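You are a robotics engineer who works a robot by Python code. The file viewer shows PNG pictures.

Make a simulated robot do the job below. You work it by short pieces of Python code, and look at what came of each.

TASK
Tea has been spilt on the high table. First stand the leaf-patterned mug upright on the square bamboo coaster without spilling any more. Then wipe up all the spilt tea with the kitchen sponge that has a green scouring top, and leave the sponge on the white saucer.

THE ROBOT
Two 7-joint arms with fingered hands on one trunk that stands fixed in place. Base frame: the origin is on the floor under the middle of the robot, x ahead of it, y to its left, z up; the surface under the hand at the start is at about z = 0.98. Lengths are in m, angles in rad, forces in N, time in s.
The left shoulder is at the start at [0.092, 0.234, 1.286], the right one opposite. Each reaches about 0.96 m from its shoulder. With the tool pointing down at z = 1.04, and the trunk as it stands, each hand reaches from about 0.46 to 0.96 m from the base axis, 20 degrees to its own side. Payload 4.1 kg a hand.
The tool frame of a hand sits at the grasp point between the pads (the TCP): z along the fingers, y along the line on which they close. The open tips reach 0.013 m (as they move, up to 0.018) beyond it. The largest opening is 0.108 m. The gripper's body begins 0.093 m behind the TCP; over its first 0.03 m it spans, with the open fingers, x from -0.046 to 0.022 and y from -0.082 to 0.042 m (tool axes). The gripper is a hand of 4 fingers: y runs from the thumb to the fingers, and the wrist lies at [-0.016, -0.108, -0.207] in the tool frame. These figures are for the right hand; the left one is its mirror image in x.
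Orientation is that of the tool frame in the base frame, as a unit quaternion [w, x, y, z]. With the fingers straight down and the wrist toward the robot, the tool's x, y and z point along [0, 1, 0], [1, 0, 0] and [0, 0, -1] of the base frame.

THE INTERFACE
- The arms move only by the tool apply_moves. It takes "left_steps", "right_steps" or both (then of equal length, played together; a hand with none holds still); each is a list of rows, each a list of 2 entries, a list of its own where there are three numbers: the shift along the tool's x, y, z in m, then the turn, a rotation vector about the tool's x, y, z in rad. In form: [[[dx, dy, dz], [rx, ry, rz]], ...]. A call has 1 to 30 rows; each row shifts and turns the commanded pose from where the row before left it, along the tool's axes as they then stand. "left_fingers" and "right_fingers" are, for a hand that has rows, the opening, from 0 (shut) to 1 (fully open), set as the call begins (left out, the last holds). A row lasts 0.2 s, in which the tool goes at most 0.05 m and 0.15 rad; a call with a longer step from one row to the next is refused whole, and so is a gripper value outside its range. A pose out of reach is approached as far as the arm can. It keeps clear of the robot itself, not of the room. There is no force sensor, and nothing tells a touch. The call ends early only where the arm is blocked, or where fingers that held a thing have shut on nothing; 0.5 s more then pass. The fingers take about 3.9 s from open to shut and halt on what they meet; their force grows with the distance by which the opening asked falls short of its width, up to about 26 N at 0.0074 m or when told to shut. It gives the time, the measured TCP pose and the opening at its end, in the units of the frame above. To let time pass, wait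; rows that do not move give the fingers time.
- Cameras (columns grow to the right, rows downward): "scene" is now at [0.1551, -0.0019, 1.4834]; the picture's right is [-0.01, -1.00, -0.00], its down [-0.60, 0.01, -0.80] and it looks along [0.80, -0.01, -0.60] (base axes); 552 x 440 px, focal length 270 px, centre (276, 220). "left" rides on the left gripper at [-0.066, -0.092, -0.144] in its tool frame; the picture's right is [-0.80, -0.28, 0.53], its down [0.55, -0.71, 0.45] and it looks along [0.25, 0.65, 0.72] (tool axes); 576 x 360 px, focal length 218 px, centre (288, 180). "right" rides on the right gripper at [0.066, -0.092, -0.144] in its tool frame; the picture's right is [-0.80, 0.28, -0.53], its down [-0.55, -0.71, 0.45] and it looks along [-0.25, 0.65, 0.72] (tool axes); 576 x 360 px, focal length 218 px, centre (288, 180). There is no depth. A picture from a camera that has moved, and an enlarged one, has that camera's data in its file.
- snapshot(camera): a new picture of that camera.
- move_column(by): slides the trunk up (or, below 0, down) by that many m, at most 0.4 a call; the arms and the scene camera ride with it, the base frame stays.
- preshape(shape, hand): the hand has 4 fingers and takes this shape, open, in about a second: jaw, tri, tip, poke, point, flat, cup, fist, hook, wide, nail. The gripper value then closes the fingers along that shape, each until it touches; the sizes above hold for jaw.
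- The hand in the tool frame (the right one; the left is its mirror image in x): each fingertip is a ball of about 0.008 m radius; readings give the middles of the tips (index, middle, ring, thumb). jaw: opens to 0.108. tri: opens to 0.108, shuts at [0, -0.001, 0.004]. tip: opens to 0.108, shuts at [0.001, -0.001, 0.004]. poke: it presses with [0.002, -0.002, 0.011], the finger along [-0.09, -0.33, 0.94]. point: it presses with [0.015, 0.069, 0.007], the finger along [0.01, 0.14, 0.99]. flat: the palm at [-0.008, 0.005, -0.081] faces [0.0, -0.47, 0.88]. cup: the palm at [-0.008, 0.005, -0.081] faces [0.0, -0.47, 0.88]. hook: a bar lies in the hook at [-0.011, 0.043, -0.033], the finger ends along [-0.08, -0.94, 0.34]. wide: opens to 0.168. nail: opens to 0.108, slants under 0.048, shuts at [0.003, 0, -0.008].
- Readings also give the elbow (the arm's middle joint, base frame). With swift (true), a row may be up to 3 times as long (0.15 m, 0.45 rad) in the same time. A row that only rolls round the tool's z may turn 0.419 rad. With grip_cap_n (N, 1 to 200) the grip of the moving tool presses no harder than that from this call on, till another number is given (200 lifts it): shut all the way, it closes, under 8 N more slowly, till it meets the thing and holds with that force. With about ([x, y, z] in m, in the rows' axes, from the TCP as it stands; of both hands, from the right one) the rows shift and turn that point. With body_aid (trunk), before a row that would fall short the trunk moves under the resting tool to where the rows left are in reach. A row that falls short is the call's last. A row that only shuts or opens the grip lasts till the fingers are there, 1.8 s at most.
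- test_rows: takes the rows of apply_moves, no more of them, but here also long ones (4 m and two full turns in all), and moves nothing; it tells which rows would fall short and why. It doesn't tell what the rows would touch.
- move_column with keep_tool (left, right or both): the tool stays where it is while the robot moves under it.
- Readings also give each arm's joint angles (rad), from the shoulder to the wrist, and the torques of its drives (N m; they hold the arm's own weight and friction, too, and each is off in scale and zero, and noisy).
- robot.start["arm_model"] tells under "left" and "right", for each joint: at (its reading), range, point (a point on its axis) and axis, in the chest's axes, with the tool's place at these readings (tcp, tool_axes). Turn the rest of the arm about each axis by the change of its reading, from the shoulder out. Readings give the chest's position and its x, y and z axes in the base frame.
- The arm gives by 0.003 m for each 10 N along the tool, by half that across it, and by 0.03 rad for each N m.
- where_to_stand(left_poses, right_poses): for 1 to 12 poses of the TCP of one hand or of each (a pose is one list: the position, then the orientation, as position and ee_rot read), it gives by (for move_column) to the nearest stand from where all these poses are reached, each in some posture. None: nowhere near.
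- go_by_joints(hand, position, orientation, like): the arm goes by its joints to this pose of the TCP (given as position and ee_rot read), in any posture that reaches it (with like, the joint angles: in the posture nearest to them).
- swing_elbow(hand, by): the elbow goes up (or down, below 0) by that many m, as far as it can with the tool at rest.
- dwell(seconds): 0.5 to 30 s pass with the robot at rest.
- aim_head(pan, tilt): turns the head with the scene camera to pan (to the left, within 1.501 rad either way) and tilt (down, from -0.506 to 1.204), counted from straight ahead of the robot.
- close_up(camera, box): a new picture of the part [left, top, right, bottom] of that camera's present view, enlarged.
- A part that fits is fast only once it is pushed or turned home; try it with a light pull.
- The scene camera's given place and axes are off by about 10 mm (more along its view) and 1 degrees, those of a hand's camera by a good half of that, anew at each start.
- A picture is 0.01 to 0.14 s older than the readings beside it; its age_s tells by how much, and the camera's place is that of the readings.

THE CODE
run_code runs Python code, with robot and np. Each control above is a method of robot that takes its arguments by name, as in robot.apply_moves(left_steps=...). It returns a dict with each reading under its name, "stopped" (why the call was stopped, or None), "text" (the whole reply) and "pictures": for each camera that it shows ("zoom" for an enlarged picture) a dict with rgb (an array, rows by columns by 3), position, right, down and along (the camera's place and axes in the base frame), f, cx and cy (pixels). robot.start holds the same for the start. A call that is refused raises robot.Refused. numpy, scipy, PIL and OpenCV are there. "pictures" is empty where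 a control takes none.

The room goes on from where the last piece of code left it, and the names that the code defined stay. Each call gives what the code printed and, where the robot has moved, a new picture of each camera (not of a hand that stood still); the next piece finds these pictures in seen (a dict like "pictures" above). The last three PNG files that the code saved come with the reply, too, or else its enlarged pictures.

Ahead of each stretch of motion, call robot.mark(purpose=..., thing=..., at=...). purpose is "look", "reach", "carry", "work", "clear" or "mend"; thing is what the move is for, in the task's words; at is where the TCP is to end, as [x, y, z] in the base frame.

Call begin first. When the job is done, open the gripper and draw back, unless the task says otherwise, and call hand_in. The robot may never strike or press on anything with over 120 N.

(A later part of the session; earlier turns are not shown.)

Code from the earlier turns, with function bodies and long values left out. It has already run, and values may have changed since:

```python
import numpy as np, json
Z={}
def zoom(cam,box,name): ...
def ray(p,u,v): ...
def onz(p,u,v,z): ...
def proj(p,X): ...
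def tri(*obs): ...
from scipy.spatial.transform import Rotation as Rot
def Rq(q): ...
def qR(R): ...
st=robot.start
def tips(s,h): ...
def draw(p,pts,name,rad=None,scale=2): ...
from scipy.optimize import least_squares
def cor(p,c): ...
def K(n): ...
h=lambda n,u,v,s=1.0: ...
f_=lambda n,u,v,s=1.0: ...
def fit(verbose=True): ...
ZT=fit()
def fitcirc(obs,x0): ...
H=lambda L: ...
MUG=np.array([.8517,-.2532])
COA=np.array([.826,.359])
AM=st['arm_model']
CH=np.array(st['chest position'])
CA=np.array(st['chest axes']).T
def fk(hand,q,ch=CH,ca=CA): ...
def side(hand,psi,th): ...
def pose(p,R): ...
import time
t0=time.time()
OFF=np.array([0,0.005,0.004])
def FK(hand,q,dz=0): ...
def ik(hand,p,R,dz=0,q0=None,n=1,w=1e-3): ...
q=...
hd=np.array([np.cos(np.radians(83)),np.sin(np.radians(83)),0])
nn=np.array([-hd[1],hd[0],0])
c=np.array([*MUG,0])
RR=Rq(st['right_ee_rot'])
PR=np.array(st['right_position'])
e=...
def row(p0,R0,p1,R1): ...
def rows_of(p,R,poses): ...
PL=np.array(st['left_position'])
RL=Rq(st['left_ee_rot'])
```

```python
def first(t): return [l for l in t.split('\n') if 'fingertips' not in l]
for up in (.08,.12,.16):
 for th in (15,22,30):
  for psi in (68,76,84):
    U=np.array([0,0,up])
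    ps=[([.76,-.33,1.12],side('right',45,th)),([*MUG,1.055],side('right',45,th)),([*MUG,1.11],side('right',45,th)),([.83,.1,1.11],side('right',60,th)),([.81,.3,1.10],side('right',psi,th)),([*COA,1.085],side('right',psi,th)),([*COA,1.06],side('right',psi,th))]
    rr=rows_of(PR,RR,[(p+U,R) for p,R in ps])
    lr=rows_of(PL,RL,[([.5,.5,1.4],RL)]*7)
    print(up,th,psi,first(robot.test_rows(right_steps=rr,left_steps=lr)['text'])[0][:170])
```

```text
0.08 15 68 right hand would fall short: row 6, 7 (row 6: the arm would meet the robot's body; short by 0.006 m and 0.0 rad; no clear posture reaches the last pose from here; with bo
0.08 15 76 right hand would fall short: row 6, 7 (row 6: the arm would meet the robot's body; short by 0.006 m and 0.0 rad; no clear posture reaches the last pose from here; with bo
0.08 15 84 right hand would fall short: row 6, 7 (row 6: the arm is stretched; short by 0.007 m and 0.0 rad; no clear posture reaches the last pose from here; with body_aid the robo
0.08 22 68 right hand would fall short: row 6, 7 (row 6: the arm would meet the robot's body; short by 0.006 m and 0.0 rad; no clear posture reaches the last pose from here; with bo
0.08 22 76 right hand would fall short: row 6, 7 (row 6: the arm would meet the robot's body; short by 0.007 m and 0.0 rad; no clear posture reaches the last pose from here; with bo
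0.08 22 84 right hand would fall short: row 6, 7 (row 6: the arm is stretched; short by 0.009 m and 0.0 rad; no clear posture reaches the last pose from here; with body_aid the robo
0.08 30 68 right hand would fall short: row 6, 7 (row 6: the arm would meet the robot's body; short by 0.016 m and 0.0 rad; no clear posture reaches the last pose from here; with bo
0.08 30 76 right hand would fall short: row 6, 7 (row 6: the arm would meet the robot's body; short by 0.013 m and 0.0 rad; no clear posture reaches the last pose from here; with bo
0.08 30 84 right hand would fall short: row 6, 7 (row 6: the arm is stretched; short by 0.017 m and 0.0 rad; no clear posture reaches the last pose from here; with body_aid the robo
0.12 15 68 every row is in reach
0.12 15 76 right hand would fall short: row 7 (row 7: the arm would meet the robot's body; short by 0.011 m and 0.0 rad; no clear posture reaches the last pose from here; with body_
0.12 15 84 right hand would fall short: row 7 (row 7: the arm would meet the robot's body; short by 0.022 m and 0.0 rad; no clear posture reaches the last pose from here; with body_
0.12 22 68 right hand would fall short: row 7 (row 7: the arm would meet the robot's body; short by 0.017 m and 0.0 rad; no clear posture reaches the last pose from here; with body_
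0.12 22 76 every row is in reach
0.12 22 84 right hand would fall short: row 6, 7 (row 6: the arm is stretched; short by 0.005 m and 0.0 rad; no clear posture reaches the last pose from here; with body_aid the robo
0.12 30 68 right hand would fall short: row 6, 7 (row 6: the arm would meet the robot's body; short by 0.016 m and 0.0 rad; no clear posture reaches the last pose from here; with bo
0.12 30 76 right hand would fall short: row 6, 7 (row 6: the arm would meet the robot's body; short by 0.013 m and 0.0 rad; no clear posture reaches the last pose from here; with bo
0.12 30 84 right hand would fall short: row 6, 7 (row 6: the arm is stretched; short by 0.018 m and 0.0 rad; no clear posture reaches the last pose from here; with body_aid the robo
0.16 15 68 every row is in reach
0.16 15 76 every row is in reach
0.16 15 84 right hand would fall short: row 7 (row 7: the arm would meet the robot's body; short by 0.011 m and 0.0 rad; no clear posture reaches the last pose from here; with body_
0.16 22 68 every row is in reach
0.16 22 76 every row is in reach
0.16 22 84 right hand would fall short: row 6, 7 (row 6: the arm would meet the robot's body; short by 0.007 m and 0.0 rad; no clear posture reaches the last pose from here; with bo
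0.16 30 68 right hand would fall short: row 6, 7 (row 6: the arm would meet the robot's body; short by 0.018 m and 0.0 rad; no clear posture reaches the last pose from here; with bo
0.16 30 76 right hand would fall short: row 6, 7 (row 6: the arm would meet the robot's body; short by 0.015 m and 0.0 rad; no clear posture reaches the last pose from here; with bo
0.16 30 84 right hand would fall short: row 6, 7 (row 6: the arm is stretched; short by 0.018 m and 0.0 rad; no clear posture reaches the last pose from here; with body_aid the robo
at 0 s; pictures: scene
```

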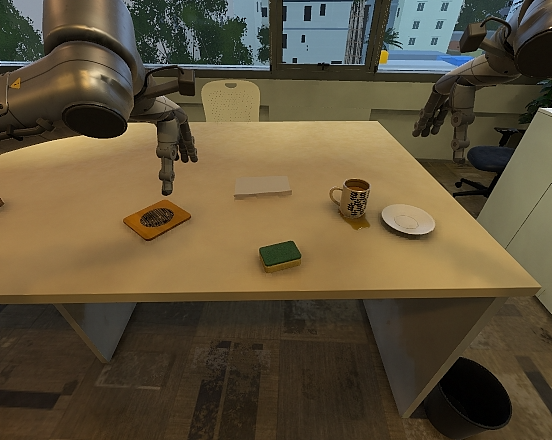

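```python
from scipy.spatial.transform import Slerp
def hv(psi): return np.array([np.cos(np.radians(psi)),np.sin(np.radians(psi)),0])
GZ=1.055;AHEAD=0.003
def mugpose(xy,z,psi,th): return (np.array([*xy,z])-AHEAD*hv(psi),side('right',psi,th))
def plan(th,psi0,psi1,off):
    g=mugpose(MUG,GZ,psi0,th);pre=(g[0]-0.09*g[1][:,2]+[0,0,.01],g[1])
    T=COA-off*hv(39)[:2]
    ps=[pre,g,mugpose(MUG,GZ+.05,psi0,th)]
    for s in np.linspace(0,1,13)[1:]:
        xy=MUG+(T-MUG)*s+np.array([-.03,0])*np.sin(np.pi*s)
        ps.append(mugpose(xy,GZ+.05-.015*s**4,psi0+(psi1-psi0)*s,th))
    for z in(.025,.015,.005): ps.append(mugpose(T,GZ+z,psi1,th))
    e=ps[-1]
    for b in(.02,.05,.08): ps.append((e[0]-b*e[1][:,2],e[1]))
    return ps
for up in (.11,.13,.15):
 for th in (16,20,24):
  out=[]
  for psi in (66,71,76):
   for off in (0,.008):
    ps=plan(th,40,psi,off)
    rr=rows_of(PR,RR,[(p+[0,0,up],R) for p,R in ps]);lr=rows_of(PL,RL,[([.52,.5,1.32],RL)]*len(rr))
    t=first(robot.test_rows(right_steps=rr,left_steps=lr)['text'])[0]
    out.append((psi,off,'ok' if t.startswith('every') else t[29:].split('; no clear')[0][:95]))
  print(up,th,out)
q=st['right_joint angles'];ps=plan(20,40,71,.005);p0,R0=PR+[0,0,-.13],RR
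sl=Slerp([0,1],Rot.from_matrix([R0,ps[0][1]]))
for p,R in [(p0+(ps[0][0]-p0)*s,sl(s).as_matrix()) for s in np.linspace(0,1,9)[1:]]+ps[1:]:
    e,q=ik('right',p,R,-.13,q0=q,w=3e-3);pts=FK('right',q,-.13)[2];print(round(e,4),q.round(2),pts[3].round(3),pts[5].round(3))
```

```text
0.11 16 [(66, 0, 'ok'), (66, 0.008, 'ok'), (71, 0, 'ok'), (71, 0.008, 'ok'), (76, 0, 'ok'), (76, 0.008, 'ok')]
0.11 20 [(66, 0, 'ok'), (66, 0.008, 'ok'), (71, 0, 'ok'), (71, 0.008, 'ok'), (76, 0, 'ok'), (76, 0.008, 'ok')]
0.11 24 [(66, 0, "row 15, 16, 17, 18 (row 15: the arm would meet the robot's body; short by 0.005 m and 0.0 rad; "), (66, 0.008, 'ok'), (71, 0, 'ok'), (71, 0.008, 'ok'), (76, 0, 'ok'), (76, 0.008, 'ok')]
0.13 16 [(66, 0, 'ok'), (66, 0.008, 'ok'), (71, 0, 'ok'), (71, 0.008, 'ok'), (76, 0, 'ok'), (76, 0.008, 'ok')]
0.13 20 [(66, 0, 'ok'), (66, 0.008, 'ok'), (71, 0, 'ok'), (71, 0.008, 'ok'), (76, 0, 'ok'), (76, 0.008, 'ok')]
0.13 24 [(66, 0, "row 15 (row 15: the arm would meet the robot's body; short by 0.005 m and 0.0 rad; the last pos"), (66, 0.008, 'ok'), (71, 0, 'ok'), (71, 0.008, 'ok'), (76, 0, 'ok'), (76, 0.008, 'ok')]
0.15 16 [(66, 0, 'ok'), (66, 0.008, 'ok'), (71, 0, 'ok'), (71, 0.008, 'ok'), (76, 0, 'ok'), (76, 0.008, 'ok')]
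0.15 20 [(66, 0, 'ok'), (66, 0.008, 'ok'), (71, 0, 'ok'), (71, 0.008, 'ok'), (76, 0, 'ok'), (76, 0.008, 'ok')]
0.15 24 [(66, 0, "row 15 (row 15: the arm would meet the robot's body; short by 0.005 m and 0.0 rad; the last pos"), (66, 0.008, 'ok'), (71, 0, 'ok'), (71, 0.008, 'ok'), (76, 0, 'ok'), (76, 0.008, 'ok')]
0.0 [ 1.18  1.28 -0.56  2.07  1.27 -1.58  1.13] [ 0.31  -0.549  1.182] [ 0.508 -0.332  1.361]
0.0 [ 1.08  1.28 -0.52  2.07  1.19 -1.47  1.25] [ 0.303 -0.555  1.16 ] [ 0.512 -0.348  1.336]
0.0 [ 0.98  1.25 -0.48  2.07  1.08 -1.37  1.39] [ 0.297 -0.558  1.135] [ 0.517 -0.36   1.309]
0.0 [ 0.89  1.21 -0.44  2.06  0.96 -1.29  1.53] [ 0.295 -0.557  1.105] [ 0.521 -0.368  1.28 ]
0.0 [ 0.8   1.14 -0.4   2.05  0.81 -1.22  1.68] [ 0.296 -0.55   1.071] [ 0.527 -0.371  1.248]
0.0 [ 0.74  1.05 -0.37  2.02  0.65 -1.17  1.82] [ 0.3   -0.536  1.033] [ 0.535 -0.37   1.216]
0.0 [ 0.68  0.94 -0.34  1.97  0.48 -1.12  1.95] [ 0.305 -0.514  0.993] [ 0.544 -0.364  1.184]
0.0 [ 0.65  0.81 -0.31  1.91  0.3  -1.07  2.07] [ 0.312 -0.484  0.955] [ 0.556 -0.354  1.153]
0.0 [ 0.75  0.64 -0.41  1.66  0.16 -0.97  2.08] [ 0.354 -0.422  0.942] [ 0.621 -0.299  1.112]
0.0 [ 0.83  0.67 -0.4   1.69  0.23 -1.05  2.06] [ 0.371 -0.426  0.97 ] [ 0.621 -0.299  1.162]
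0.0 [ 0.84  0.62 -0.44  1.73  0.2  -1.09  2.08] [ 0.38  -0.407  0.964] [ 0.613 -0.259  1.162]
0.0 [ 0.87  0.56 -0.48  1.75  0.17 -1.13  2.1 ] [ 0.389 -0.384  0.961] [ 0.606 -0.219  1.162]
0.0 [ 0.9   0.5  -0.53  1.76  0.14 -1.15  2.11] [ 0.399 -0.359  0.959] [ 0.6   -0.178  1.162]
0.0 [ 0.93  0.44 -0.57  1.74  0.11 -1.16  2.13] [ 0.409 -0.332  0.959] [ 0.597 -0.137  1.162]
0.0 [ 0.96  0.37 -0.61  1.71  0.09 -1.16  2.14] [ 0.417 -0.303  0.961] [ 0.595 -0.096  1.161]
0.0 [ 1.01  0.3  -0.65  1.65  0.07 -1.14  2.15] [ 0.425 -0.272  0.966] [ 0.597 -0.055  1.161]
0.0 [ 1.05  0.23 -0.69  1.57  0.06 -1.11  2.16] [ 0.431 -0.24   0.974] [ 0.6   -0.014  1.16 ]
0.0 [ 1.1   0.15 -0.72  1.46  0.05 -1.06  2.17] [ 0.435 -0.206  0.985] [0.606 0.028 1.159]
0.0 [ 1.16  0.07 -0.74  1.33  0.05 -0.99  2.19] [ 0.437 -0.171  0.999] [0.614 0.07  1.157]
0.0 [ 1.23 -0.01 -0.76  1.16  0.06 -0.89  2.2 ] [ 0.436 -0.133  1.018] [0.624 0.112 1.155]
0.0 [ 1.32 -0.1  -0.77  0.95  0.08 -0.77  2.21] [ 0.43  -0.091  1.043] [0.636 0.154 1.151]
0.0001 [ 1.46 -0.22 -0.79  0.63  0.13 -0.58  2.23] [ 0.413 -0.038  1.08 ] [0.648 0.197 1.147]
0.0 [ 1.44 -0.23 -0.8   0.62  0.11 -0.56  2.24] [ 0.412 -0.038  1.075] [0.648 0.197 1.137]
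0.0 [ 1.43 -0.23 -0.8   0.61  0.09 -0.55  2.25] [ 0.41  -0.037  1.07 ] [0.648 0.197 1.127]
0.0 [ 1.42 -0.24 -0.81  0.59  0.07 -0.53  2.27] [ 0.408 -0.036  1.066] [0.648 0.197 1.117]
0.0 [ 1.35 -0.17 -0.81  0.77  0.08 -0.63  2.24] [ 0.419 -0.064  1.049] [0.642 0.179 1.124]
0.0 [ 1.29 -0.09 -0.8   0.97  0.1  -0.73  2.2 ] [ 0.428 -0.097  1.032] [0.633 0.153 1.134]
0.0 [ 1.24 -0.02 -0.8   1.13  0.12 -0.81  2.17] [ 0.434 -0.126  1.02 ] [0.623 0.126 1.144]
at 0 s; pictures: scene
```

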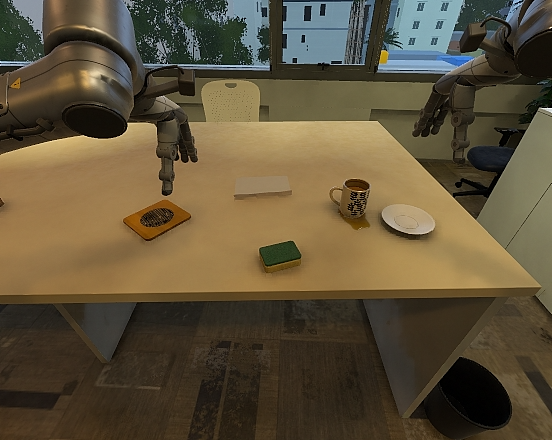

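```python
from scipy.interpolate import CubicSpline, PchipInterpolator
TH,PS0,PS1=20,40,72
CMD={};LAST=[st]
def show(r,hands=('right',)):
    LAST[0]=r
    print('stopped:',r['stopped'],'t',r.get('clock'),'chest',r.get('chest position'))
    for hd in hands:
        p=np.array(r[hd+'_position']);R=Rq(r[hd+'_ee_rot'])
        print(hd,p,'gap',r[hd+'_finger_gap'],'elbow',r[hd+'_elbow'],'q',r[hd+'_joint angles'],'tq',r[hd+'_joint torques'])
        if hd in CMD: print('   err',p-CMD[hd][0],Rot.from_matrix(R@CMD[hd][1].T).as_rotvec())
def sync(r):
    for hd in('left','right'): CMD[hd]=(np.array(r[hd+'_position']),Rq(r[hd+'_ee_rot']))
def ease(n,a=.3):
    t=(np.arange(n)+.5)/n;v=np.minimum(1,np.minimum(t,1-t)/a);v=np.sin(v*np.pi/2)**1.5;return np.cumsum(v)/v.sum()
def bez(P,s):
    P=[np.array(p,float) for p in P]
    while len(P)>1: P=[a+(b-a)*s for a,b in zip(P[:-1],P[1:])]
    return P[0]
def curve(hand,ctrl,R1,n,rot=lambda s:s,start=None,a=.3):
    p0,R0=start or CMD[hand];sl=Slerp([0,1],Rot.from_matrix([R0,R1]))
    u=np.linspace(0,1,300);pts=np.array([bez([p0]+list(ctrl),x) for x in u]);L=np.r_[0,np.cumsum(np.linalg.norm(np.diff(pts,axis=0),axis=1))]
    return [(bez([p0]+list(ctrl),np.interp(s*L[-1],L,u)),sl(float(np.clip(rot(s),0,1))).as_matrix()) for s in ease(n,a)]
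def stats(rr): return max(np.linalg.norm(a) for a,b in rr),max(np.linalg.norm(b) for a,b in rr)
def go(right=None,left=None,test=False,**kw):
    a={}
    if right: a['right_steps']=rows_of(*CMD['right'],right)
    if left: a['left_steps']=rows_of(*CMD['left'],left)
    t=first(robot.test_rows(**a)['text']);print(t,[stats(v) for v in a.values()])
    if test: return
    assert t[0].startswith('every')
    r=robot.apply_moves(**a,**kw)
    if right: CMD['right']=(np.array(right[-1][0]),right[-1][1])
    if left: CMD['left']=(np.array(left[-1][0]),left[-1][1])
    show(r,[k[:-6] for k in a]);return r
HP=np.array([[.009,.061,.004],[-.01,.062,.004],[-.028,.062,0],[-.007,-.061,.002],[.009,.046,-.039],[-.03,.046,-.039],[-.007,-.055,-.02],[-.005,-.045,-.055],[-.04,.02,-.085],[-.04,-.03,-.11]])
def mugclear(ps,c=MUG,top=1.078):
    out=[]
    for p,R in ps:
        X=p+HP@R.T;dr=np.maximum(np.linalg.norm(X[:,:2]-c,axis=1)-.0405,0);dz=np.maximum(X[:,2]-top,0);out.append(np.hypot(dr,dz).min()-.009)
    return np.round(out,3)
G=mugpose(MUG,GZ,PS0,TH);PRE=(G[0]-0.085*G[1][:,2]+[0,0,.008],G[1])
robot.mark(purpose='reach',thing='leaf-patterned mug',at=G[0].tolist())
r=robot.move_column(by=-0.11);sync(r);show(r,('left','right'))
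rp=curve('right',[PRE[0]-0.05*G[1][:,2],PRE[0]],G[1],16)
lp=curve('left',[[.52,.50,1.20]],Rot.from_rotvec([0,0,.35]).as_matrix()@CMD['left'][1],16)
print(mugclear(rp));go(rp,lp,test=True)
if mugclear(rp).min()>.02 and stats(rows_of(*CMD['right'],rp))[1]<.15: r=go(rp,lp)
```

```text
stopped: None t 1.9 chest [0.0038, 0.0005, 1.1549]
left [0.5908 0.1625 1.1525] gap 0.1074 elbow [0.3784, 0.483, 1.2355] q [1.442, 1.091, -0.859, 2.231, 1.274, -1.724, 1.375] tq [20.98, 5.95, 9.3, -2.98, -1.57, 0.33, -0.01]
   err [0. 0. 0.] [0. 0. 0.]
right [ 0.6154 -0.2961  1.1915] gap 0.108 elbow [0.3198, -0.538, 1.2195] q [1.276, 1.276, -0.609, 2.077, 1.346, -1.693, 1.014] tq [17.89, 9.62, 9.09, -1.48, -1.54, 0.53, -0.1]
   err [0. 0. 0.] [0. 0. 0.]
[0.166 0.162 0.154 0.143 0.131 0.12  0.109 0.1   0.091 0.083 0.075 0.068
 0.061 0.056 0.052 0.052]
['every row is in reach'] [(np.float64(0.017363067826799233), np.float64(0.12518429675009757)), (np.float64(0.029625501230909082), np.float64(0.02978701513863589))]
['every row is in reach'] [(np.float64(0.017363067826799233), np.float64(0.12518429675009757)), (np.float64(0.029625501230909082), np.float64(0.02978701513863589))]
stopped: None t 6.2 chest [0.0039, 0.0003, 1.1558]
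right [ 0.7868 -0.3065  1.0956] gap 0.108 elbow [0.3067, -0.4815, 0.9671] q [0.625, 0.798, -0.328, 1.885, 0.264, -1.03, 2.084] tq [20.39, 13.43, 8.15, 3.92, -1.32, 0.96, -0.24]
   err [-0.0014 -0.      0.0035] [ 0.0008 -0.0024 -0.0004]
left [0.52  0.499 1.199] gap 0.1074 elbow [0.1047, 0.5954, 1.3019] q [1.086, 1.909, -0.656, 2.119, 1.548, -1.388, 0.979] tq [11.58, 9.18, 9.64, -4.93, -1.4, 0.43, -0.06]
   err [ 0.    -0.001 -0.001] [-0.0048  0.003  -0.0018]
at 6 s; pictures: scene, right, left
```

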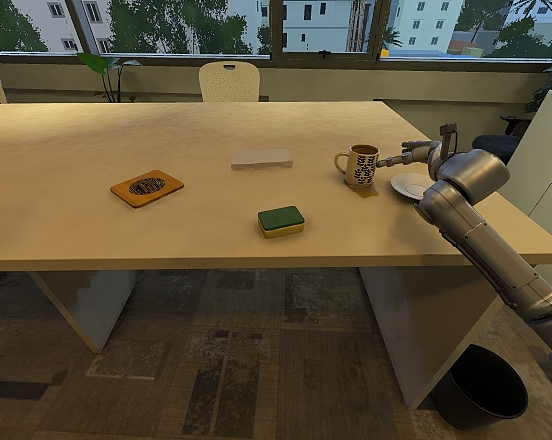

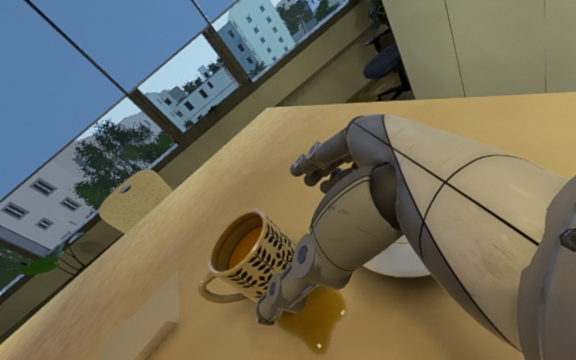

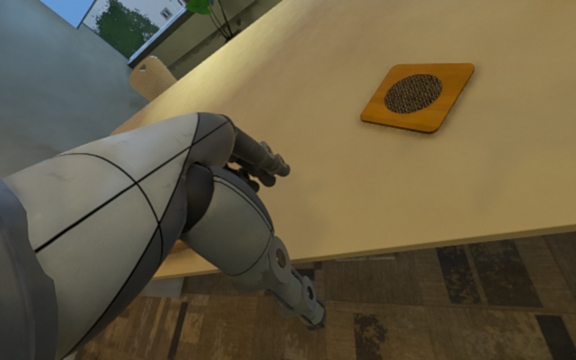

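```python
Z['s2_full']=seen['scene'];Z['r2_full']=seen['right'];Z['l2_full']=seen['left']
zoom('scene',[320,125,420,205],'s2_mug');zoom('right',[180,195,380,360],'r2_mug');zoom('left',[345,50,490,145],'l2_coaster')
def circ(c,z,r,n=40): return [np.array([c[0]+r*np.cos(a),c[1]+r*np.sin(a),z]) for a in np.linspace(0,2*np.pi,n,endpoint=False)]
mm=circ(MUG,1.078,.0403)+circ(MUG,ZT,.036)
draw(K('s2_mug'),mm,'a');draw(K('r2_mug'),mm,'b');draw(K('l2_coaster'),circ(COA,.985,.048)+[np.array([*COA,.985])],'c')
```

```text
s2_mug {'position': array([ 0.1534, -0.0005,  1.3727]), 'right': array([-0.012 , -0.9999,  0.0005]), 'down': array([-0.6023,  0.0068, -0.7983]), 'along': array([ 0.7982, -0.0099, -0.6023]), 'f': 1485.1, 'cx': -241.0, 'cy': 522.5, 'age_s': 0.021, 'rgb': (440, 552, 3)}
r2_mug {'position': array([ 0.6406, -0.3086,  1.2052]), 'right': array([-0.4086, -0.7138, -0.5689]), 'down': array([-0.2729,  0.6902, -0.6701]), 'along': array([ 0.871 , -0.1185, -0.4768]), 'f': 475.4, 'cx': 305.5, 'cy': -32.7, 'age_s': 0.022, 'rgb': (360, 576, 3)}
l2_coaster {'position': array([0.4575, 0.4062, 1.3453]), 'right': array([ 0.003 , -0.847 , -0.5314]), 'down': array([-0.8535,  0.2747, -0.4428]), 'along': array([ 0.5211,  0.4549, -0.7222]), 'f': 825.6, 'cx': -202.7, 'cy': 492.6, 'age_s': 0.024, 'rgb': (360, 576, 3)}
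at 6 s; pictures: a.png, b.png, c.png
```

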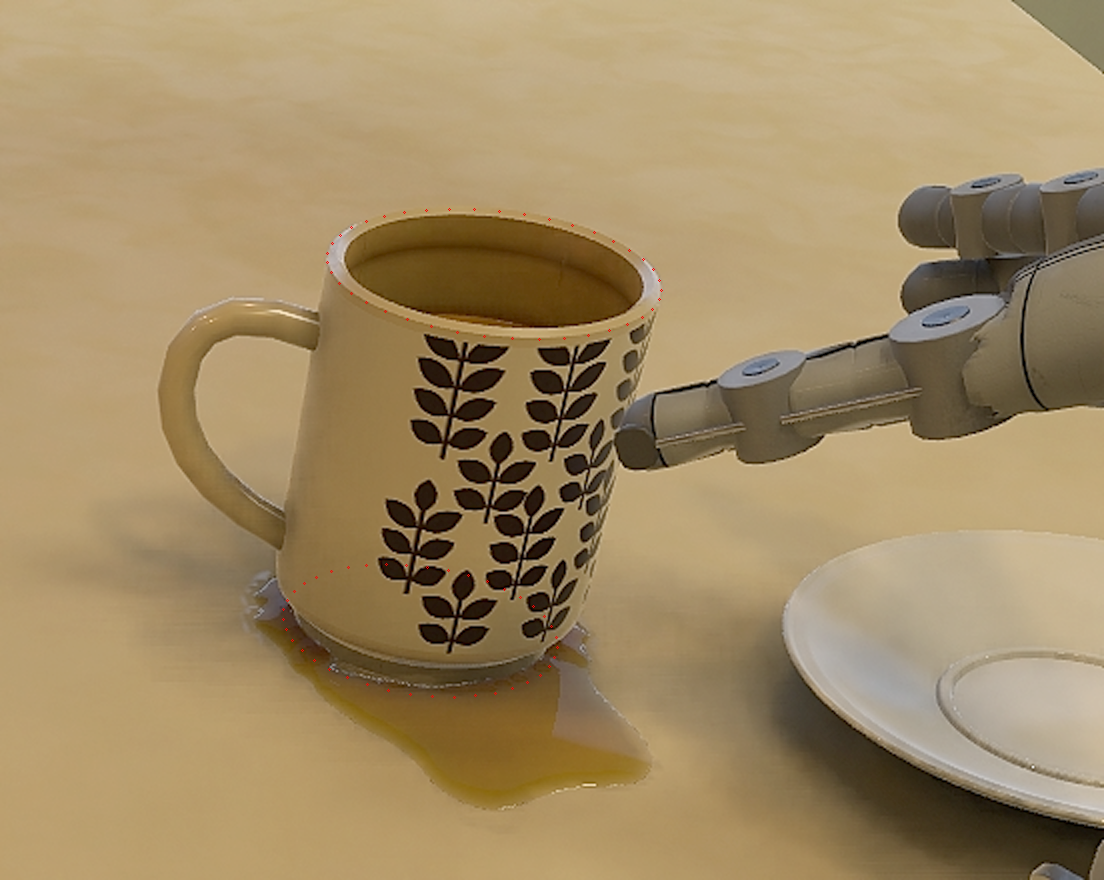

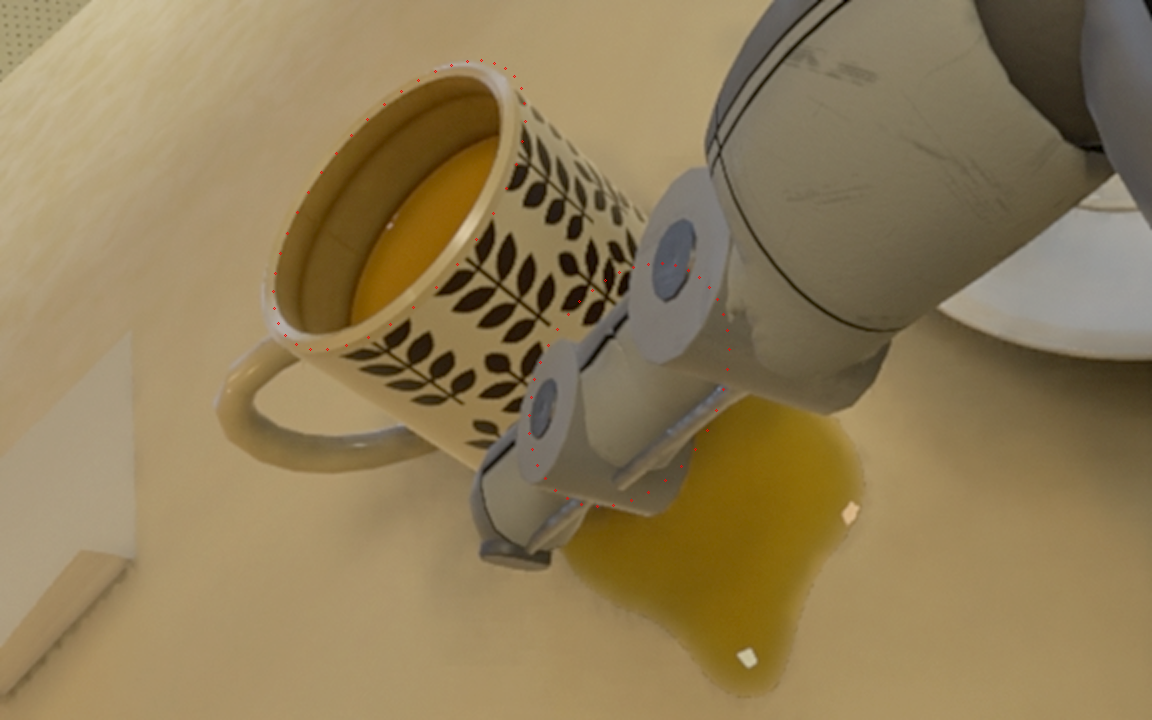

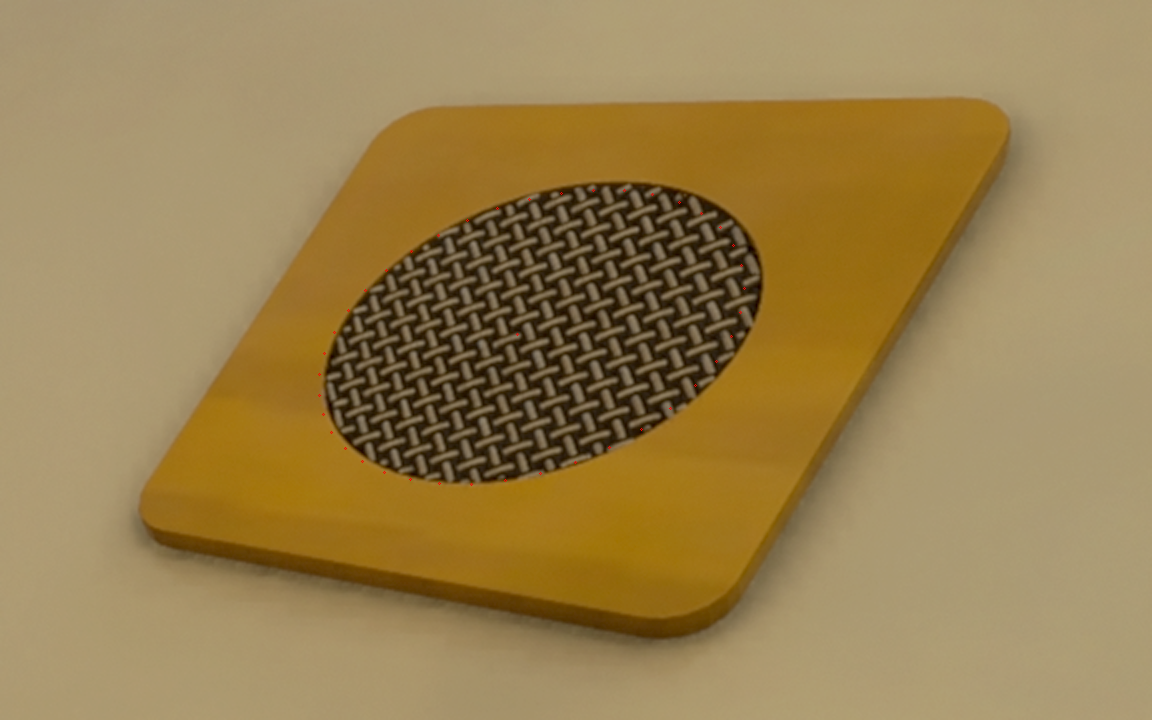

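```python
zoom('scene',[330,110,552,350],'s2_arm')
def forearm(q,dz):
    pts=FK('right',q,dz)[2];a=(pts[5]-pts[4]);
    # joint 5 axis
    m=AM['right'];R=np.eye(3)
    for i in range(4): ax=np.array(m['axis'][i]);R=R@Rot.from_rotvec(ax/np.linalg.norm(ax)*(q[i]-m['at'][i])).as_matrix()
    return pts,CA@R@np.array(m['axis'][4])
pts,ax=forearm(LAST[0]['right_joint angles'],-.11);print(pts,ax)
draw(K('s2_arm'),list(pts[3:])+[(pts[4]+pts[5])/2],'a',.04)
print('edge',[onz(K('s2_full'),u,v,ZT) for u,v in[(0,260),(276,257),(490,255)]])
```

```text
s2_arm {'position': array([ 0.1534, -0.0005,  1.3727]), 'right': array([-0.012 , -0.9999,  0.0005]), 'down': array([-0.6023,  0.0068, -0.7983]), 'along': array([ 0.7982, -0.0099, -0.6023]), 'f': 495.0, 'cx': 46.0, 'cy': 201.7, 'age_s': 0.021, 'rgb': (440, 552, 3)}
[[ 0.0699 -0.1658  1.1581]
 [ 0.0826 -0.2382  1.162 ]
 [ 0.1416 -0.3148  1.1   ]
 [ 0.3065 -0.4811  0.9658]
 [ 0.3996 -0.4355  1.0032]
 [ 0.5597 -0.3529  1.1522]
 [ 0.6127 -0.3518  1.1374]] [0.657  0.5838 0.4771]
edge [array([0.5481, 0.5617, 0.9766]), array([ 0.5459, -0.005 ,  0.9766]), array([ 0.5432, -0.4491,  0.9766])]
at 6 s; pictures: s2_arm.png, a.png
```

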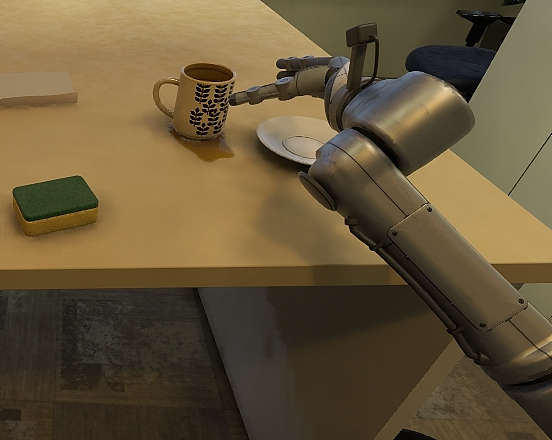

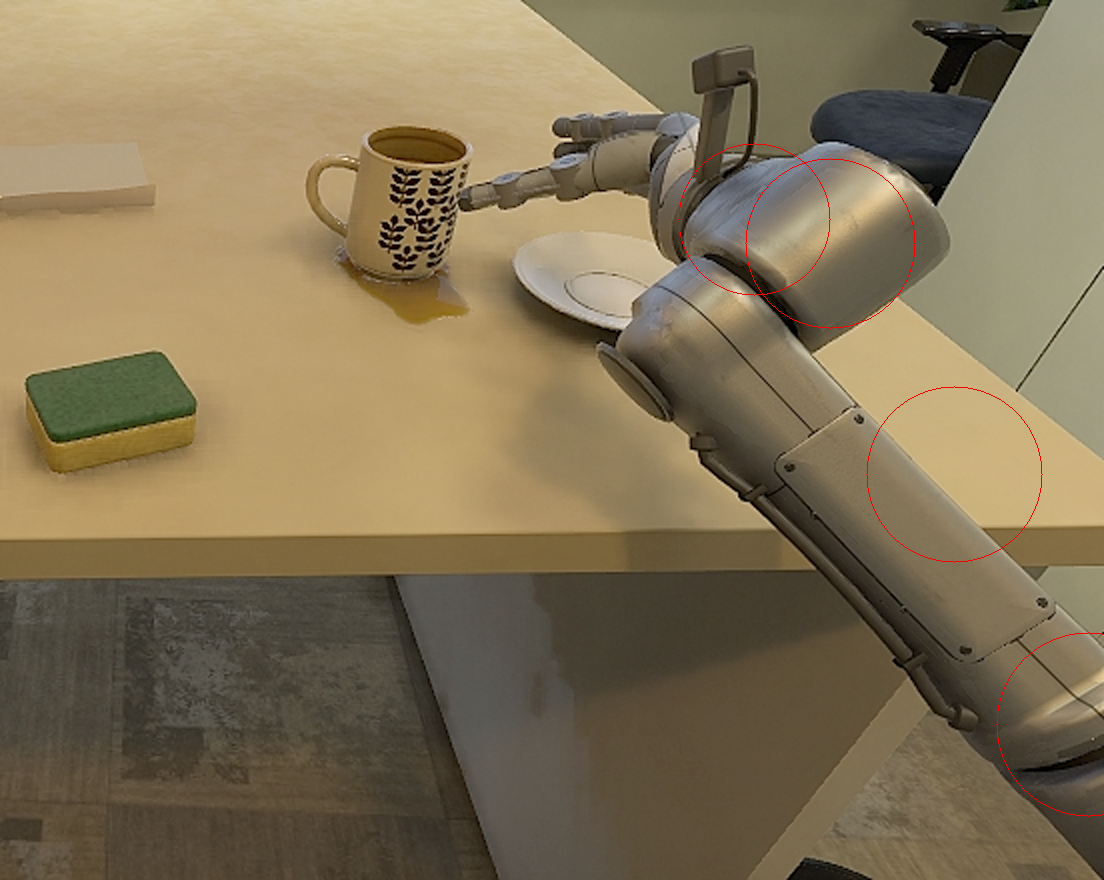

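```python
co=[(K('s_coaster'),H([(334,450),(450,520),(703,380),(590,309),(430,347),(610,480)])),(K('l2_coaster'),H([(323,390),(470,484),(762,275),(620,181),(430,240),(650,432)]))]
print(fitcirc(co,[.826,.359,.985,.048]))
def boxd(X,lo,hi): return np.linalg.norm(np.maximum(0,np.maximum(np.array(lo)-X,X-np.array(hi))),axis=-1)
def armsim(ps,q=None,dz=-.11,every=1):
    q=LAST[0]['right_joint angles'] if q is None else q
    for i,(p,R) in enumerate(ps):
        e,q=ik('right',np.array(p),R,dz,q0=q,w=3e-3);pts,ax=forearm(q,dz)
        X=np.array([pts[4]+ax*s for s in np.linspace(-.05,.23,15)]+[pts[5],pts[6]])
        if i%every==0 or i==len(ps)-1: print(np.round(p,3),round(e,4),q.round(2),'elb',pts[3].round(3),'table',round(boxd(X,[.545,-.62,.94],[1.8,2,ZT]).min()-.045,3),'sponge',round(boxd(X,[.59,-.075,.94],[.69,.04,1.01]).min()-.045,3))
    return q
armsim(plan(TH,PS0,PS1,.004))
```

```text
(array([0.8225, 0.3569, 0.9883, 0.0486]), np.float64(0.001007417007182862))
[ 0.785 -0.309  1.096] 0.0 [ 0.62  0.8  -0.32  1.9   0.27 -1.04  2.08] elb [ 0.304 -0.484  0.966] table 0.065 sponge 0.208
[ 0.849 -0.255  1.055] 0.0 [ 0.72  0.63 -0.42  1.65  0.13 -0.93  2.1 ] elb [ 0.348 -0.421  0.952] table 0.005 sponge 0.139
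[ 0.849 -0.255  1.105] 0.0 [ 0.8   0.67 -0.41  1.68  0.21 -1.02  2.08] elb [ 0.364 -0.426  0.979] table 0.037 sponge 0.161
[ 0.839 -0.204  1.105] 0.0 [ 0.81  0.61 -0.45  1.72  0.18 -1.06  2.09] elb [ 0.373 -0.407  0.974] table 0.034 sponge 0.13
[ 0.83  -0.154  1.105] 0.0 [ 0.83  0.56 -0.49  1.74  0.15 -1.09  2.11] elb [ 0.382 -0.385  0.969] table 0.031 sponge 0.101
[ 0.821 -0.103  1.105] 0.0 [ 0.86  0.5  -0.54  1.75  0.12 -1.11  2.12] elb [ 0.392 -0.36   0.967] table 0.029 sponge 0.079
[ 0.814 -0.052  1.105] 0.0 [ 0.89  0.43 -0.58  1.73  0.09 -1.13  2.13] elb [ 0.401 -0.333  0.967] table 0.026 sponge 0.061
[ 0.809 -0.002  1.105] 0.0 [ 0.93  0.36 -0.62  1.7   0.07 -1.12  2.14] elb [ 0.41  -0.304  0.969] table 0.023 sponge 0.047
[0.806 0.049 1.104] 0.0 [ 0.97  0.29 -0.66  1.64  0.05 -1.11  2.15] elb [ 0.418 -0.273  0.974] table 0.022 sponge 0.038
[0.804 0.1   1.103] 0.0 [ 1.02  0.22 -0.69  1.56  0.04 -1.07  2.16] elb [ 0.424 -0.241  0.982] table 0.02 sponge 0.034
[0.805 0.151 1.102] 0.0 [ 1.07  0.15 -0.72  1.45  0.03 -1.02  2.17] elb [ 0.429 -0.208  0.993] table 0.021 sponge 0.032
[0.808 0.201 1.1  ] 0.0 [ 1.13  0.07 -0.75  1.32  0.04 -0.95  2.18] elb [ 0.432 -0.172  1.007] table 0.025 sponge 0.031
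[0.812 0.252 1.098] 0.0 [ 1.2  -0.01 -0.76  1.15  0.04 -0.85  2.19] elb [ 0.431 -0.135  1.026] table 0.032 sponge 0.032
[0.816 0.303 1.094] 0.0 [ 1.29 -0.11 -0.78  0.93  0.06 -0.72  2.2 ] elb [ 0.426 -0.092  1.052] table 0.046 sponge 0.039
[0.822 0.354 1.09 ] 0.0001 [ 1.43 -0.23 -0.8   0.6   0.12 -0.53  2.22] elb [ 0.41  -0.037  1.092] table 0.067 sponge 0.066
[0.822 0.354 1.08 ] 0.0 [ 1.42 -0.24 -0.8   0.58  0.1  -0.51  2.24] elb [ 0.408 -0.036  1.087] table 0.059 sponge 0.061
[0.822 0.354 1.07 ] 0.0 [ 1.41 -0.25 -0.81  0.56  0.08 -0.49  2.25] elb [ 0.406 -0.034  1.083] table 0.051 sponge 0.058
[0.822 0.354 1.06 ] 0.0 [ 1.4  -0.25 -0.81  0.54  0.05 -0.47  2.27] elb [ 0.404 -0.033  1.079] table 0.043 sponge 0.054
[0.816 0.336 1.067] 0.0 [ 1.33 -0.18 -0.81  0.74  0.06 -0.57  2.23] elb [ 0.415 -0.063  1.06 ] table 0.039 sponge 0.04
[0.807 0.309 1.077] 0.0 [ 1.26 -0.1  -0.81  0.95  0.09 -0.68  2.19] elb [ 0.425 -0.098  1.043] table 0.035 sponge 0.031
[0.799 0.282 1.087] 0.0 [ 1.22 -0.03 -0.81  1.11  0.11 -0.76  2.17] elb [ 0.431 -0.128  1.031] table 0.033 sponge 0.03
at 6 s; pictures: none, as the robot has not moved
```

```python
COA=np.array([.824,.358]);MUG=np.array([.851,-.2527]);G=mugpose(MUG,GZ,PS0,TH)
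robot.mark(purpose='reach',thing='leaf-patterned mug',at=G[0].tolist())
r=robot.swing_elbow(hand='right',by=0.09);show(r)
ps=plan(TH,PS0,PS1,.003)[1:]
armsim(ps,every=3);go(ps,test=True)
```

```text
stopped: None t 7.2 chest [0.0043, 0.0006, 1.1571]
right [ 0.7871 -0.306   1.0953] gap 0.108 elbow [0.2984, -0.5379, 1.0553] q [0.74, 1.084, -0.677, 1.885, 0.222, -0.887, 2.492] tq [19.99, 15.44, 10.64, 2.74, -1.37, 0.53, -0.23]
   err [-0.0011  0.0005  0.0032] [-0.0001 -0.0015 -0.0036]
[ 0.849 -0.255  1.055] 0.0 [ 0.83  0.88 -0.76  1.66  0.12 -0.85  2.48] elb [ 0.348 -0.48   1.023] table 0.022 sponge 0.153
[ 0.829 -0.153  1.105] 0.0 [ 0.96  0.8  -0.81  1.76  0.18 -1.    2.46] elb [ 0.384 -0.447  1.043] table 0.059 sponge 0.103
[ 0.808 -0.001  1.105] 0.0 [ 1.07  0.58 -0.91  1.72  0.13 -1.06  2.47] elb [ 0.426 -0.363  1.036] table 0.046 sponge 0.05
[0.804 0.151 1.102] 0.0 [ 1.2   0.32 -0.99  1.48  0.11 -0.98  2.47] elb [ 0.453 -0.254  1.048] table 0.04 sponge 0.037
[0.815 0.303 1.094] 0.0 [ 1.38  0.01 -1.05  0.97  0.16 -0.7   2.45] elb [ 0.446 -0.12   1.083] table 0.061 sponge 0.039
[0.821 0.353 1.07 ] 0.0 [ 1.45 -0.16 -1.08  0.62  0.18 -0.48  2.46] elb [ 0.421 -0.053  1.095] table 0.049 sponge 0.048
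[0.806 0.309 1.077] 0.0 [ 1.35  0.01 -1.07  0.98  0.16 -0.65  2.45] elb [ 0.445 -0.124  1.074] table 0.049 sponge 0.028
[0.798 0.282 1.087] 0.0 [ 1.32  0.1  -1.07  1.14  0.17 -0.72  2.44] elb [ 0.453 -0.158  1.07 ] table 0.05 sponge 0.031
['every row is in reach'] [(np.float64(0.08786676060797007), np.float64(0.04654211338651566))]
at 7 s; pictures: scene
```

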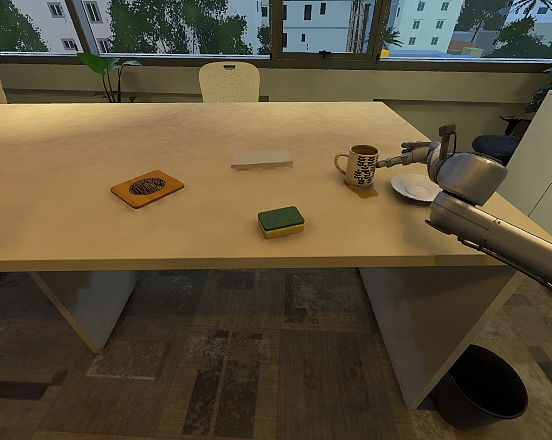

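```python
CMD['right']=(np.array(LAST[0]['right_position']),CMD['right'][1])
rp=curve('right',[G[0]-0.04*G[1][:,2],G[0]],G[1],8);print(mugclear(rp))
r=go(rp)
zoom('scene',[310,115,430,211],'s3_mug');zoom('right',[200,130,420,350],'r3_mug')
```

```text
[0.05  0.041 0.03  0.021 0.015 0.011 0.01  0.009]
['every row is in reach'] [(np.float64(0.015291096688245001), np.float64(2.4209182713165646e-16))]
stopped: None t 9.1 chest [0.0042, 0.0014, 1.1582]
right [ 0.8496 -0.2534  1.0531] gap 0.108 elbow [0.3497, -0.4759, 1.0218] q [0.829, 0.866, -0.752, 1.644, 0.117, -0.841, 2.471] tq [22.65, 12.84, 10.13, 3.41, -1.48, 0.45, -0.14]
   err [ 0.0009  0.0012 -0.0019] [-0.0006  0.     -0.0032]
s3_mug {'position': array([ 0.1539, -0.0002,  1.3744]), 'right': array([-0.0121, -0.9999,  0.0008]), 'down': array([-0.6026,  0.0067, -0.7981]), 'along': array([ 0.798 , -0.0101, -0.6026]), 'f': 1237.6, 'cx': -154.8, 'cy': 481.2, 'age_s': 0.033, 'rgb': (440, 552, 3)}
r3_mug {'position': array([ 0.7041, -0.2543,  1.1641]), 'right': array([-0.4104, -0.7133, -0.5681]), 'down': array([-0.2722,  0.6905, -0.6702]), 'along': array([ 0.8703, -0.1204, -0.4776]), 'f': 356.5, 'cx': 252.0, 'cy': 81.8, 'age_s': 0.033, 'rgb': (360, 576, 3)}
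at 9 s; pictures: scene, right, s3_mug.png, r3_mug.png
```

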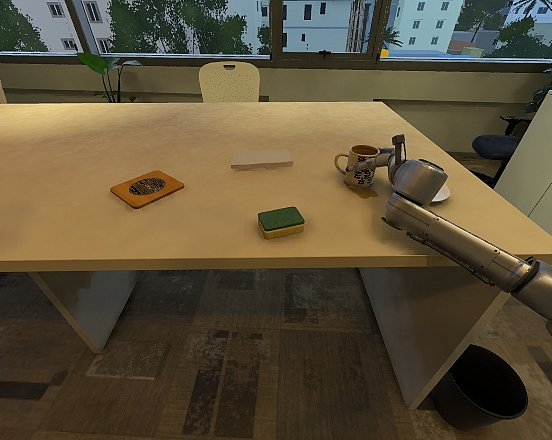

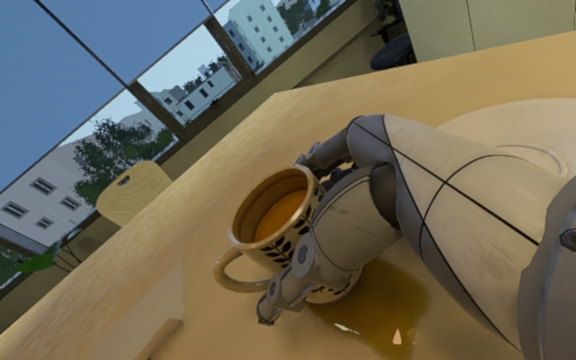

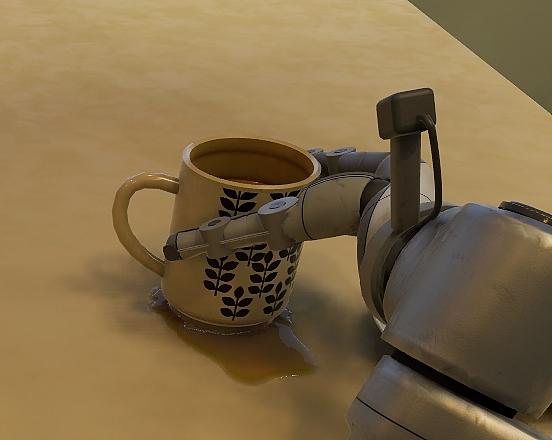

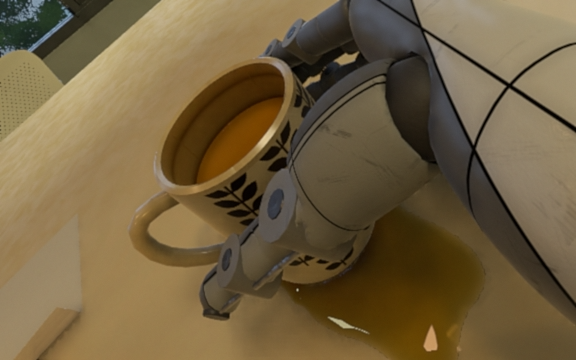

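```python
ZERO=[[0,0,0],[0,0,0]]
r=robot.apply_moves(right_steps=[ZERO],right_fingers=0.0);show(r);print(r['right_fingertips'])
GR=r
zoom('scene',[310,115,430,211],'s4_mug');zoom('right',[200,130,420,350],'r4_mug')
mm=circ(MUG,1.078,.0403)+circ(MUG,ZT,.034)
draw(K('s4_mug'),mm,'a');draw(K('r4_mug'),mm,'b')
T=tips(r,'right');print(T,np.linalg.norm(T[:,:2]-MUG,axis=1),np.degrees(np.arctan2(*(T[:,:2]-MUG).T[::-1])))
```

```text
stopped: None t 11.2 chest [0.0042, 0.0014, 1.1582]
right [ 0.8493 -0.2535  1.0529] gap 0.072 elbow [0.3469, -0.4791, 1.0179] q [0.829, 0.866, -0.752, 1.646, 0.115, -0.843, 2.473] tq [23.73, 13.5, 10.76, 3.33, -1.42, 0.47, -0.13]
   err [ 0.0006  0.0011 -0.0021] [-0.0006  0.     -0.0032]
[[0.0096, 0.0448, 0.0038], [-0.0102, 0.0455, 0.0046], [-0.0261, 0.0439, 0.0002], [-0.0057, -0.0436, 0.0027]]
s4_mug {'position': array([ 0.1539, -0.0002,  1.3744]), 'right': array([-0.012 , -0.9999,  0.0008]), 'down': array([-0.6025,  0.0066, -0.7981]), 'along': array([ 0.798 , -0.01  , -0.6026]), 'f': 1237.6, 'cx': -154.8, 'cy': 481.2, 'age_s': 0.042, 'rgb': (440, 552, 3)}
r4_mug {'position': array([ 0.7038, -0.2544,  1.1642]), 'right': array([-0.4111, -0.713 , -0.568 ]), 'down': array([-0.2724,  0.6908, -0.6699]), 'along': array([ 0.87  , -0.1207, -0.4781]), 'f': 356.5, 'cx': 252.0, 'cy': 81.8, 'age_s': 0.042, 'rgb': (360, 576, 3)}
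[[ 0.8833 -0.2835  1.0606]
 [ 0.8791 -0.2879  1.0418]
 [ 0.8707 -0.2928  1.0283]
 [ 0.8218 -0.2196  1.0466]] [0.0446 0.045  0.0447 0.0441] [-43.6969 -51.442  -63.8576 131.419 ]
at 12 s; pictures: scene, right, r4_mug.png, a.png, b.png
```

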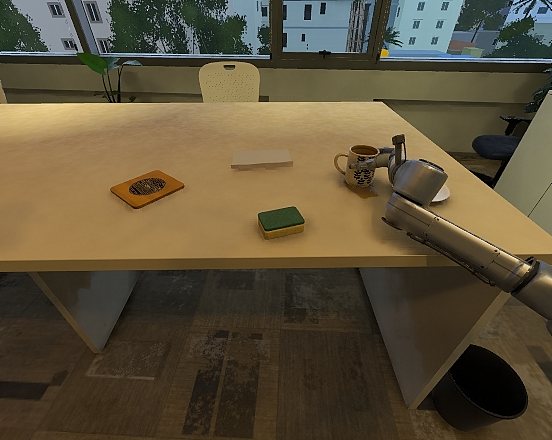

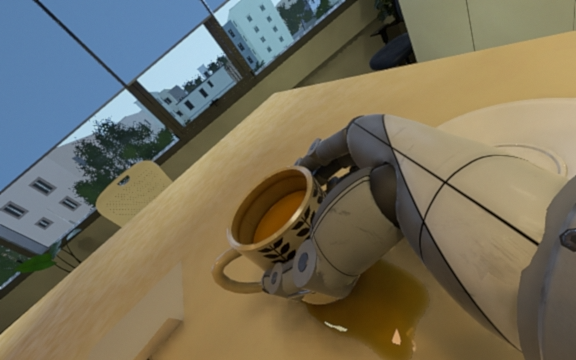

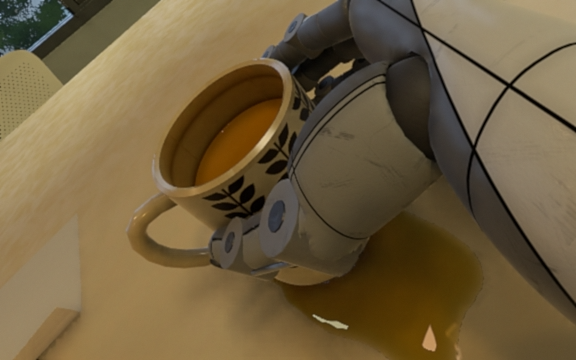

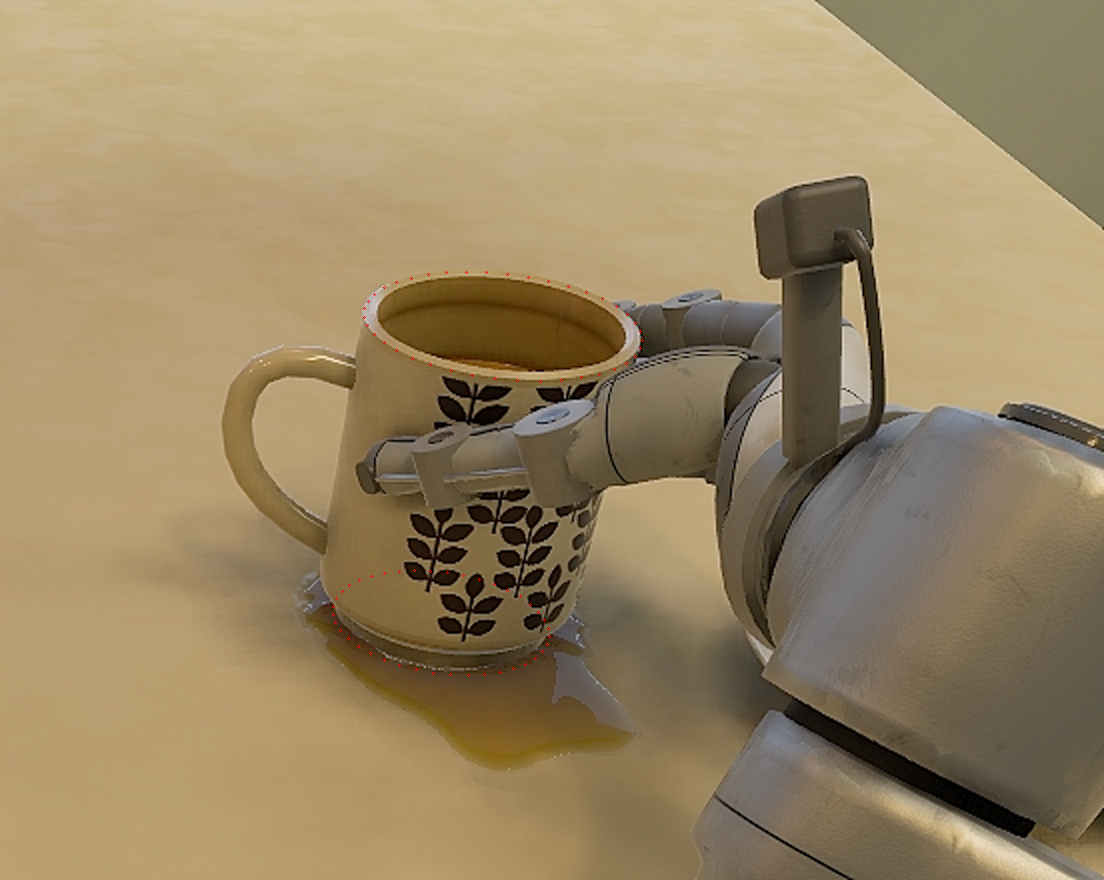

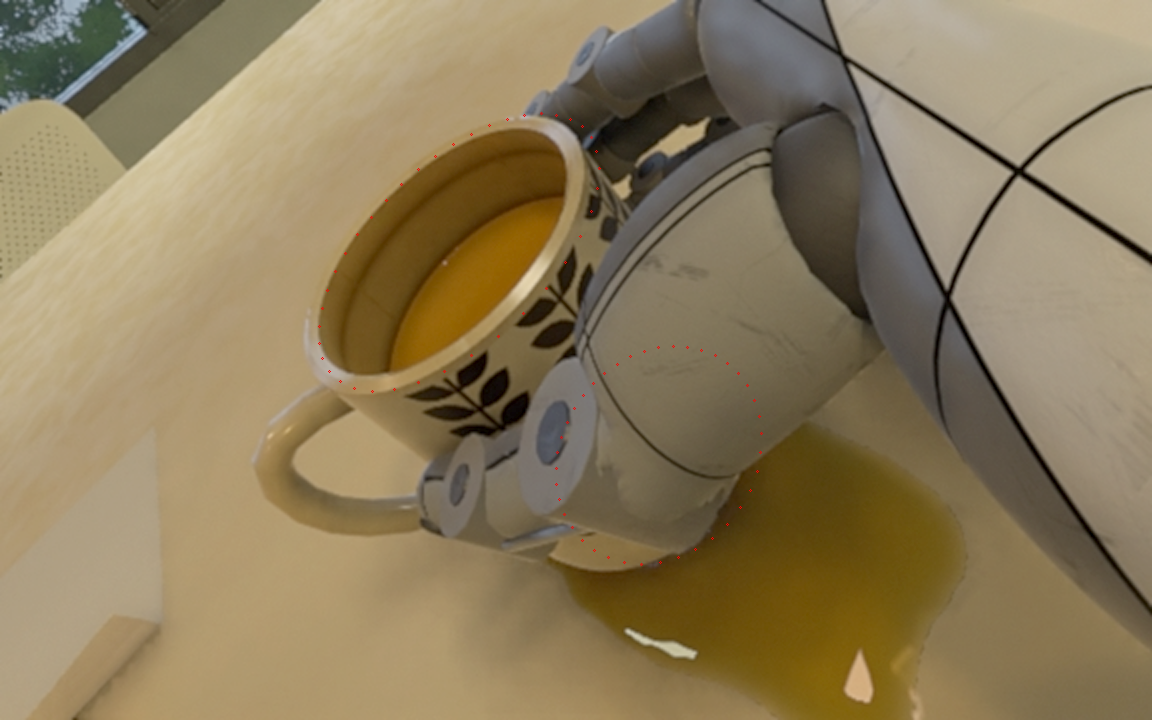

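```python
TGT=COA-0.002*hv(39)[:2]
END=mugpose(TGT,GZ+.008,PS1,TH)
robot.mark(purpose='carry',thing='leaf-patterned mug',at=END[0].tolist())
r=go(curve('right',[G[0]+[0,0,.05]],G[1],7,a=.45));print(r['right_fingertips'])
zoom('scene',[310,105,435,205],'s5_mug');zoom('right',[200,130,420,350],'r5_mug')
def carried(r,pts):
    p0,R0=np.array(GR['right_position']),Rq(GR['right_ee_rot']);p,R=np.array(r['right_position']),Rq(r['right_ee_rot'])
    return [p+R@R0.T@(x-p0) for x in pts]
draw(K('s5_mug'),carried(r,mm),'a');draw(K('r5_mug'),carried(r,mm),'b')
```

```text
['every row is in reach'] [(np.float64(0.011868315712779468), np.float64(2.881188171966616e-16))]
stopped: None t 13.4 chest [0.0059, 0.001, 1.1575]
right [ 0.8493 -0.2556  1.1035] gap 0.0711 elbow [0.3585, -0.4863, 1.0537] q [0.911, 0.918, -0.754, 1.689, 0.225, -0.906, 2.44] tq [27.28, 13.88, 13.58, 3.31, -2.44, 1.3, 0.11]
   err [ 0.0006 -0.001  -0.0015] [-0.0006  0.     -0.0032]
[[0.0077, 0.0447, 0.0041], [-0.0102, 0.0455, 0.0046], [-0.0277, 0.0443, -0.0007], [-0.0057, -0.0436, 0.0027]]
s5_mug {'position': array([ 0.155 , -0.0006,  1.3731]), 'right': array([-0.012 , -0.9999,  0.0005]), 'down': array([-0.6032,  0.0069, -0.7976]), 'along': array([ 0.7975, -0.0099, -0.6032]), 'f': 1188.1, 'cx': -148.6, 'cy': 506.0, 'age_s': 0.049, 'rgb': (440, 552, 3)}
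r5_mug {'position': array([ 0.7032, -0.2561,  1.2145]), 'right': array([-0.412 , -0.7128, -0.5677]), 'down': array([-0.2718,  0.6908, -0.67  ]), 'along': array([ 0.8698, -0.1217, -0.4783]), 'f': 356.5, 'cx': 252.0, 'cy': 81.8, 'age_s': 0.049, 'rgb': (360, 576, 3)}
at 13 s; pictures: scene, right, r5_mug.png, a.png, b.png
```

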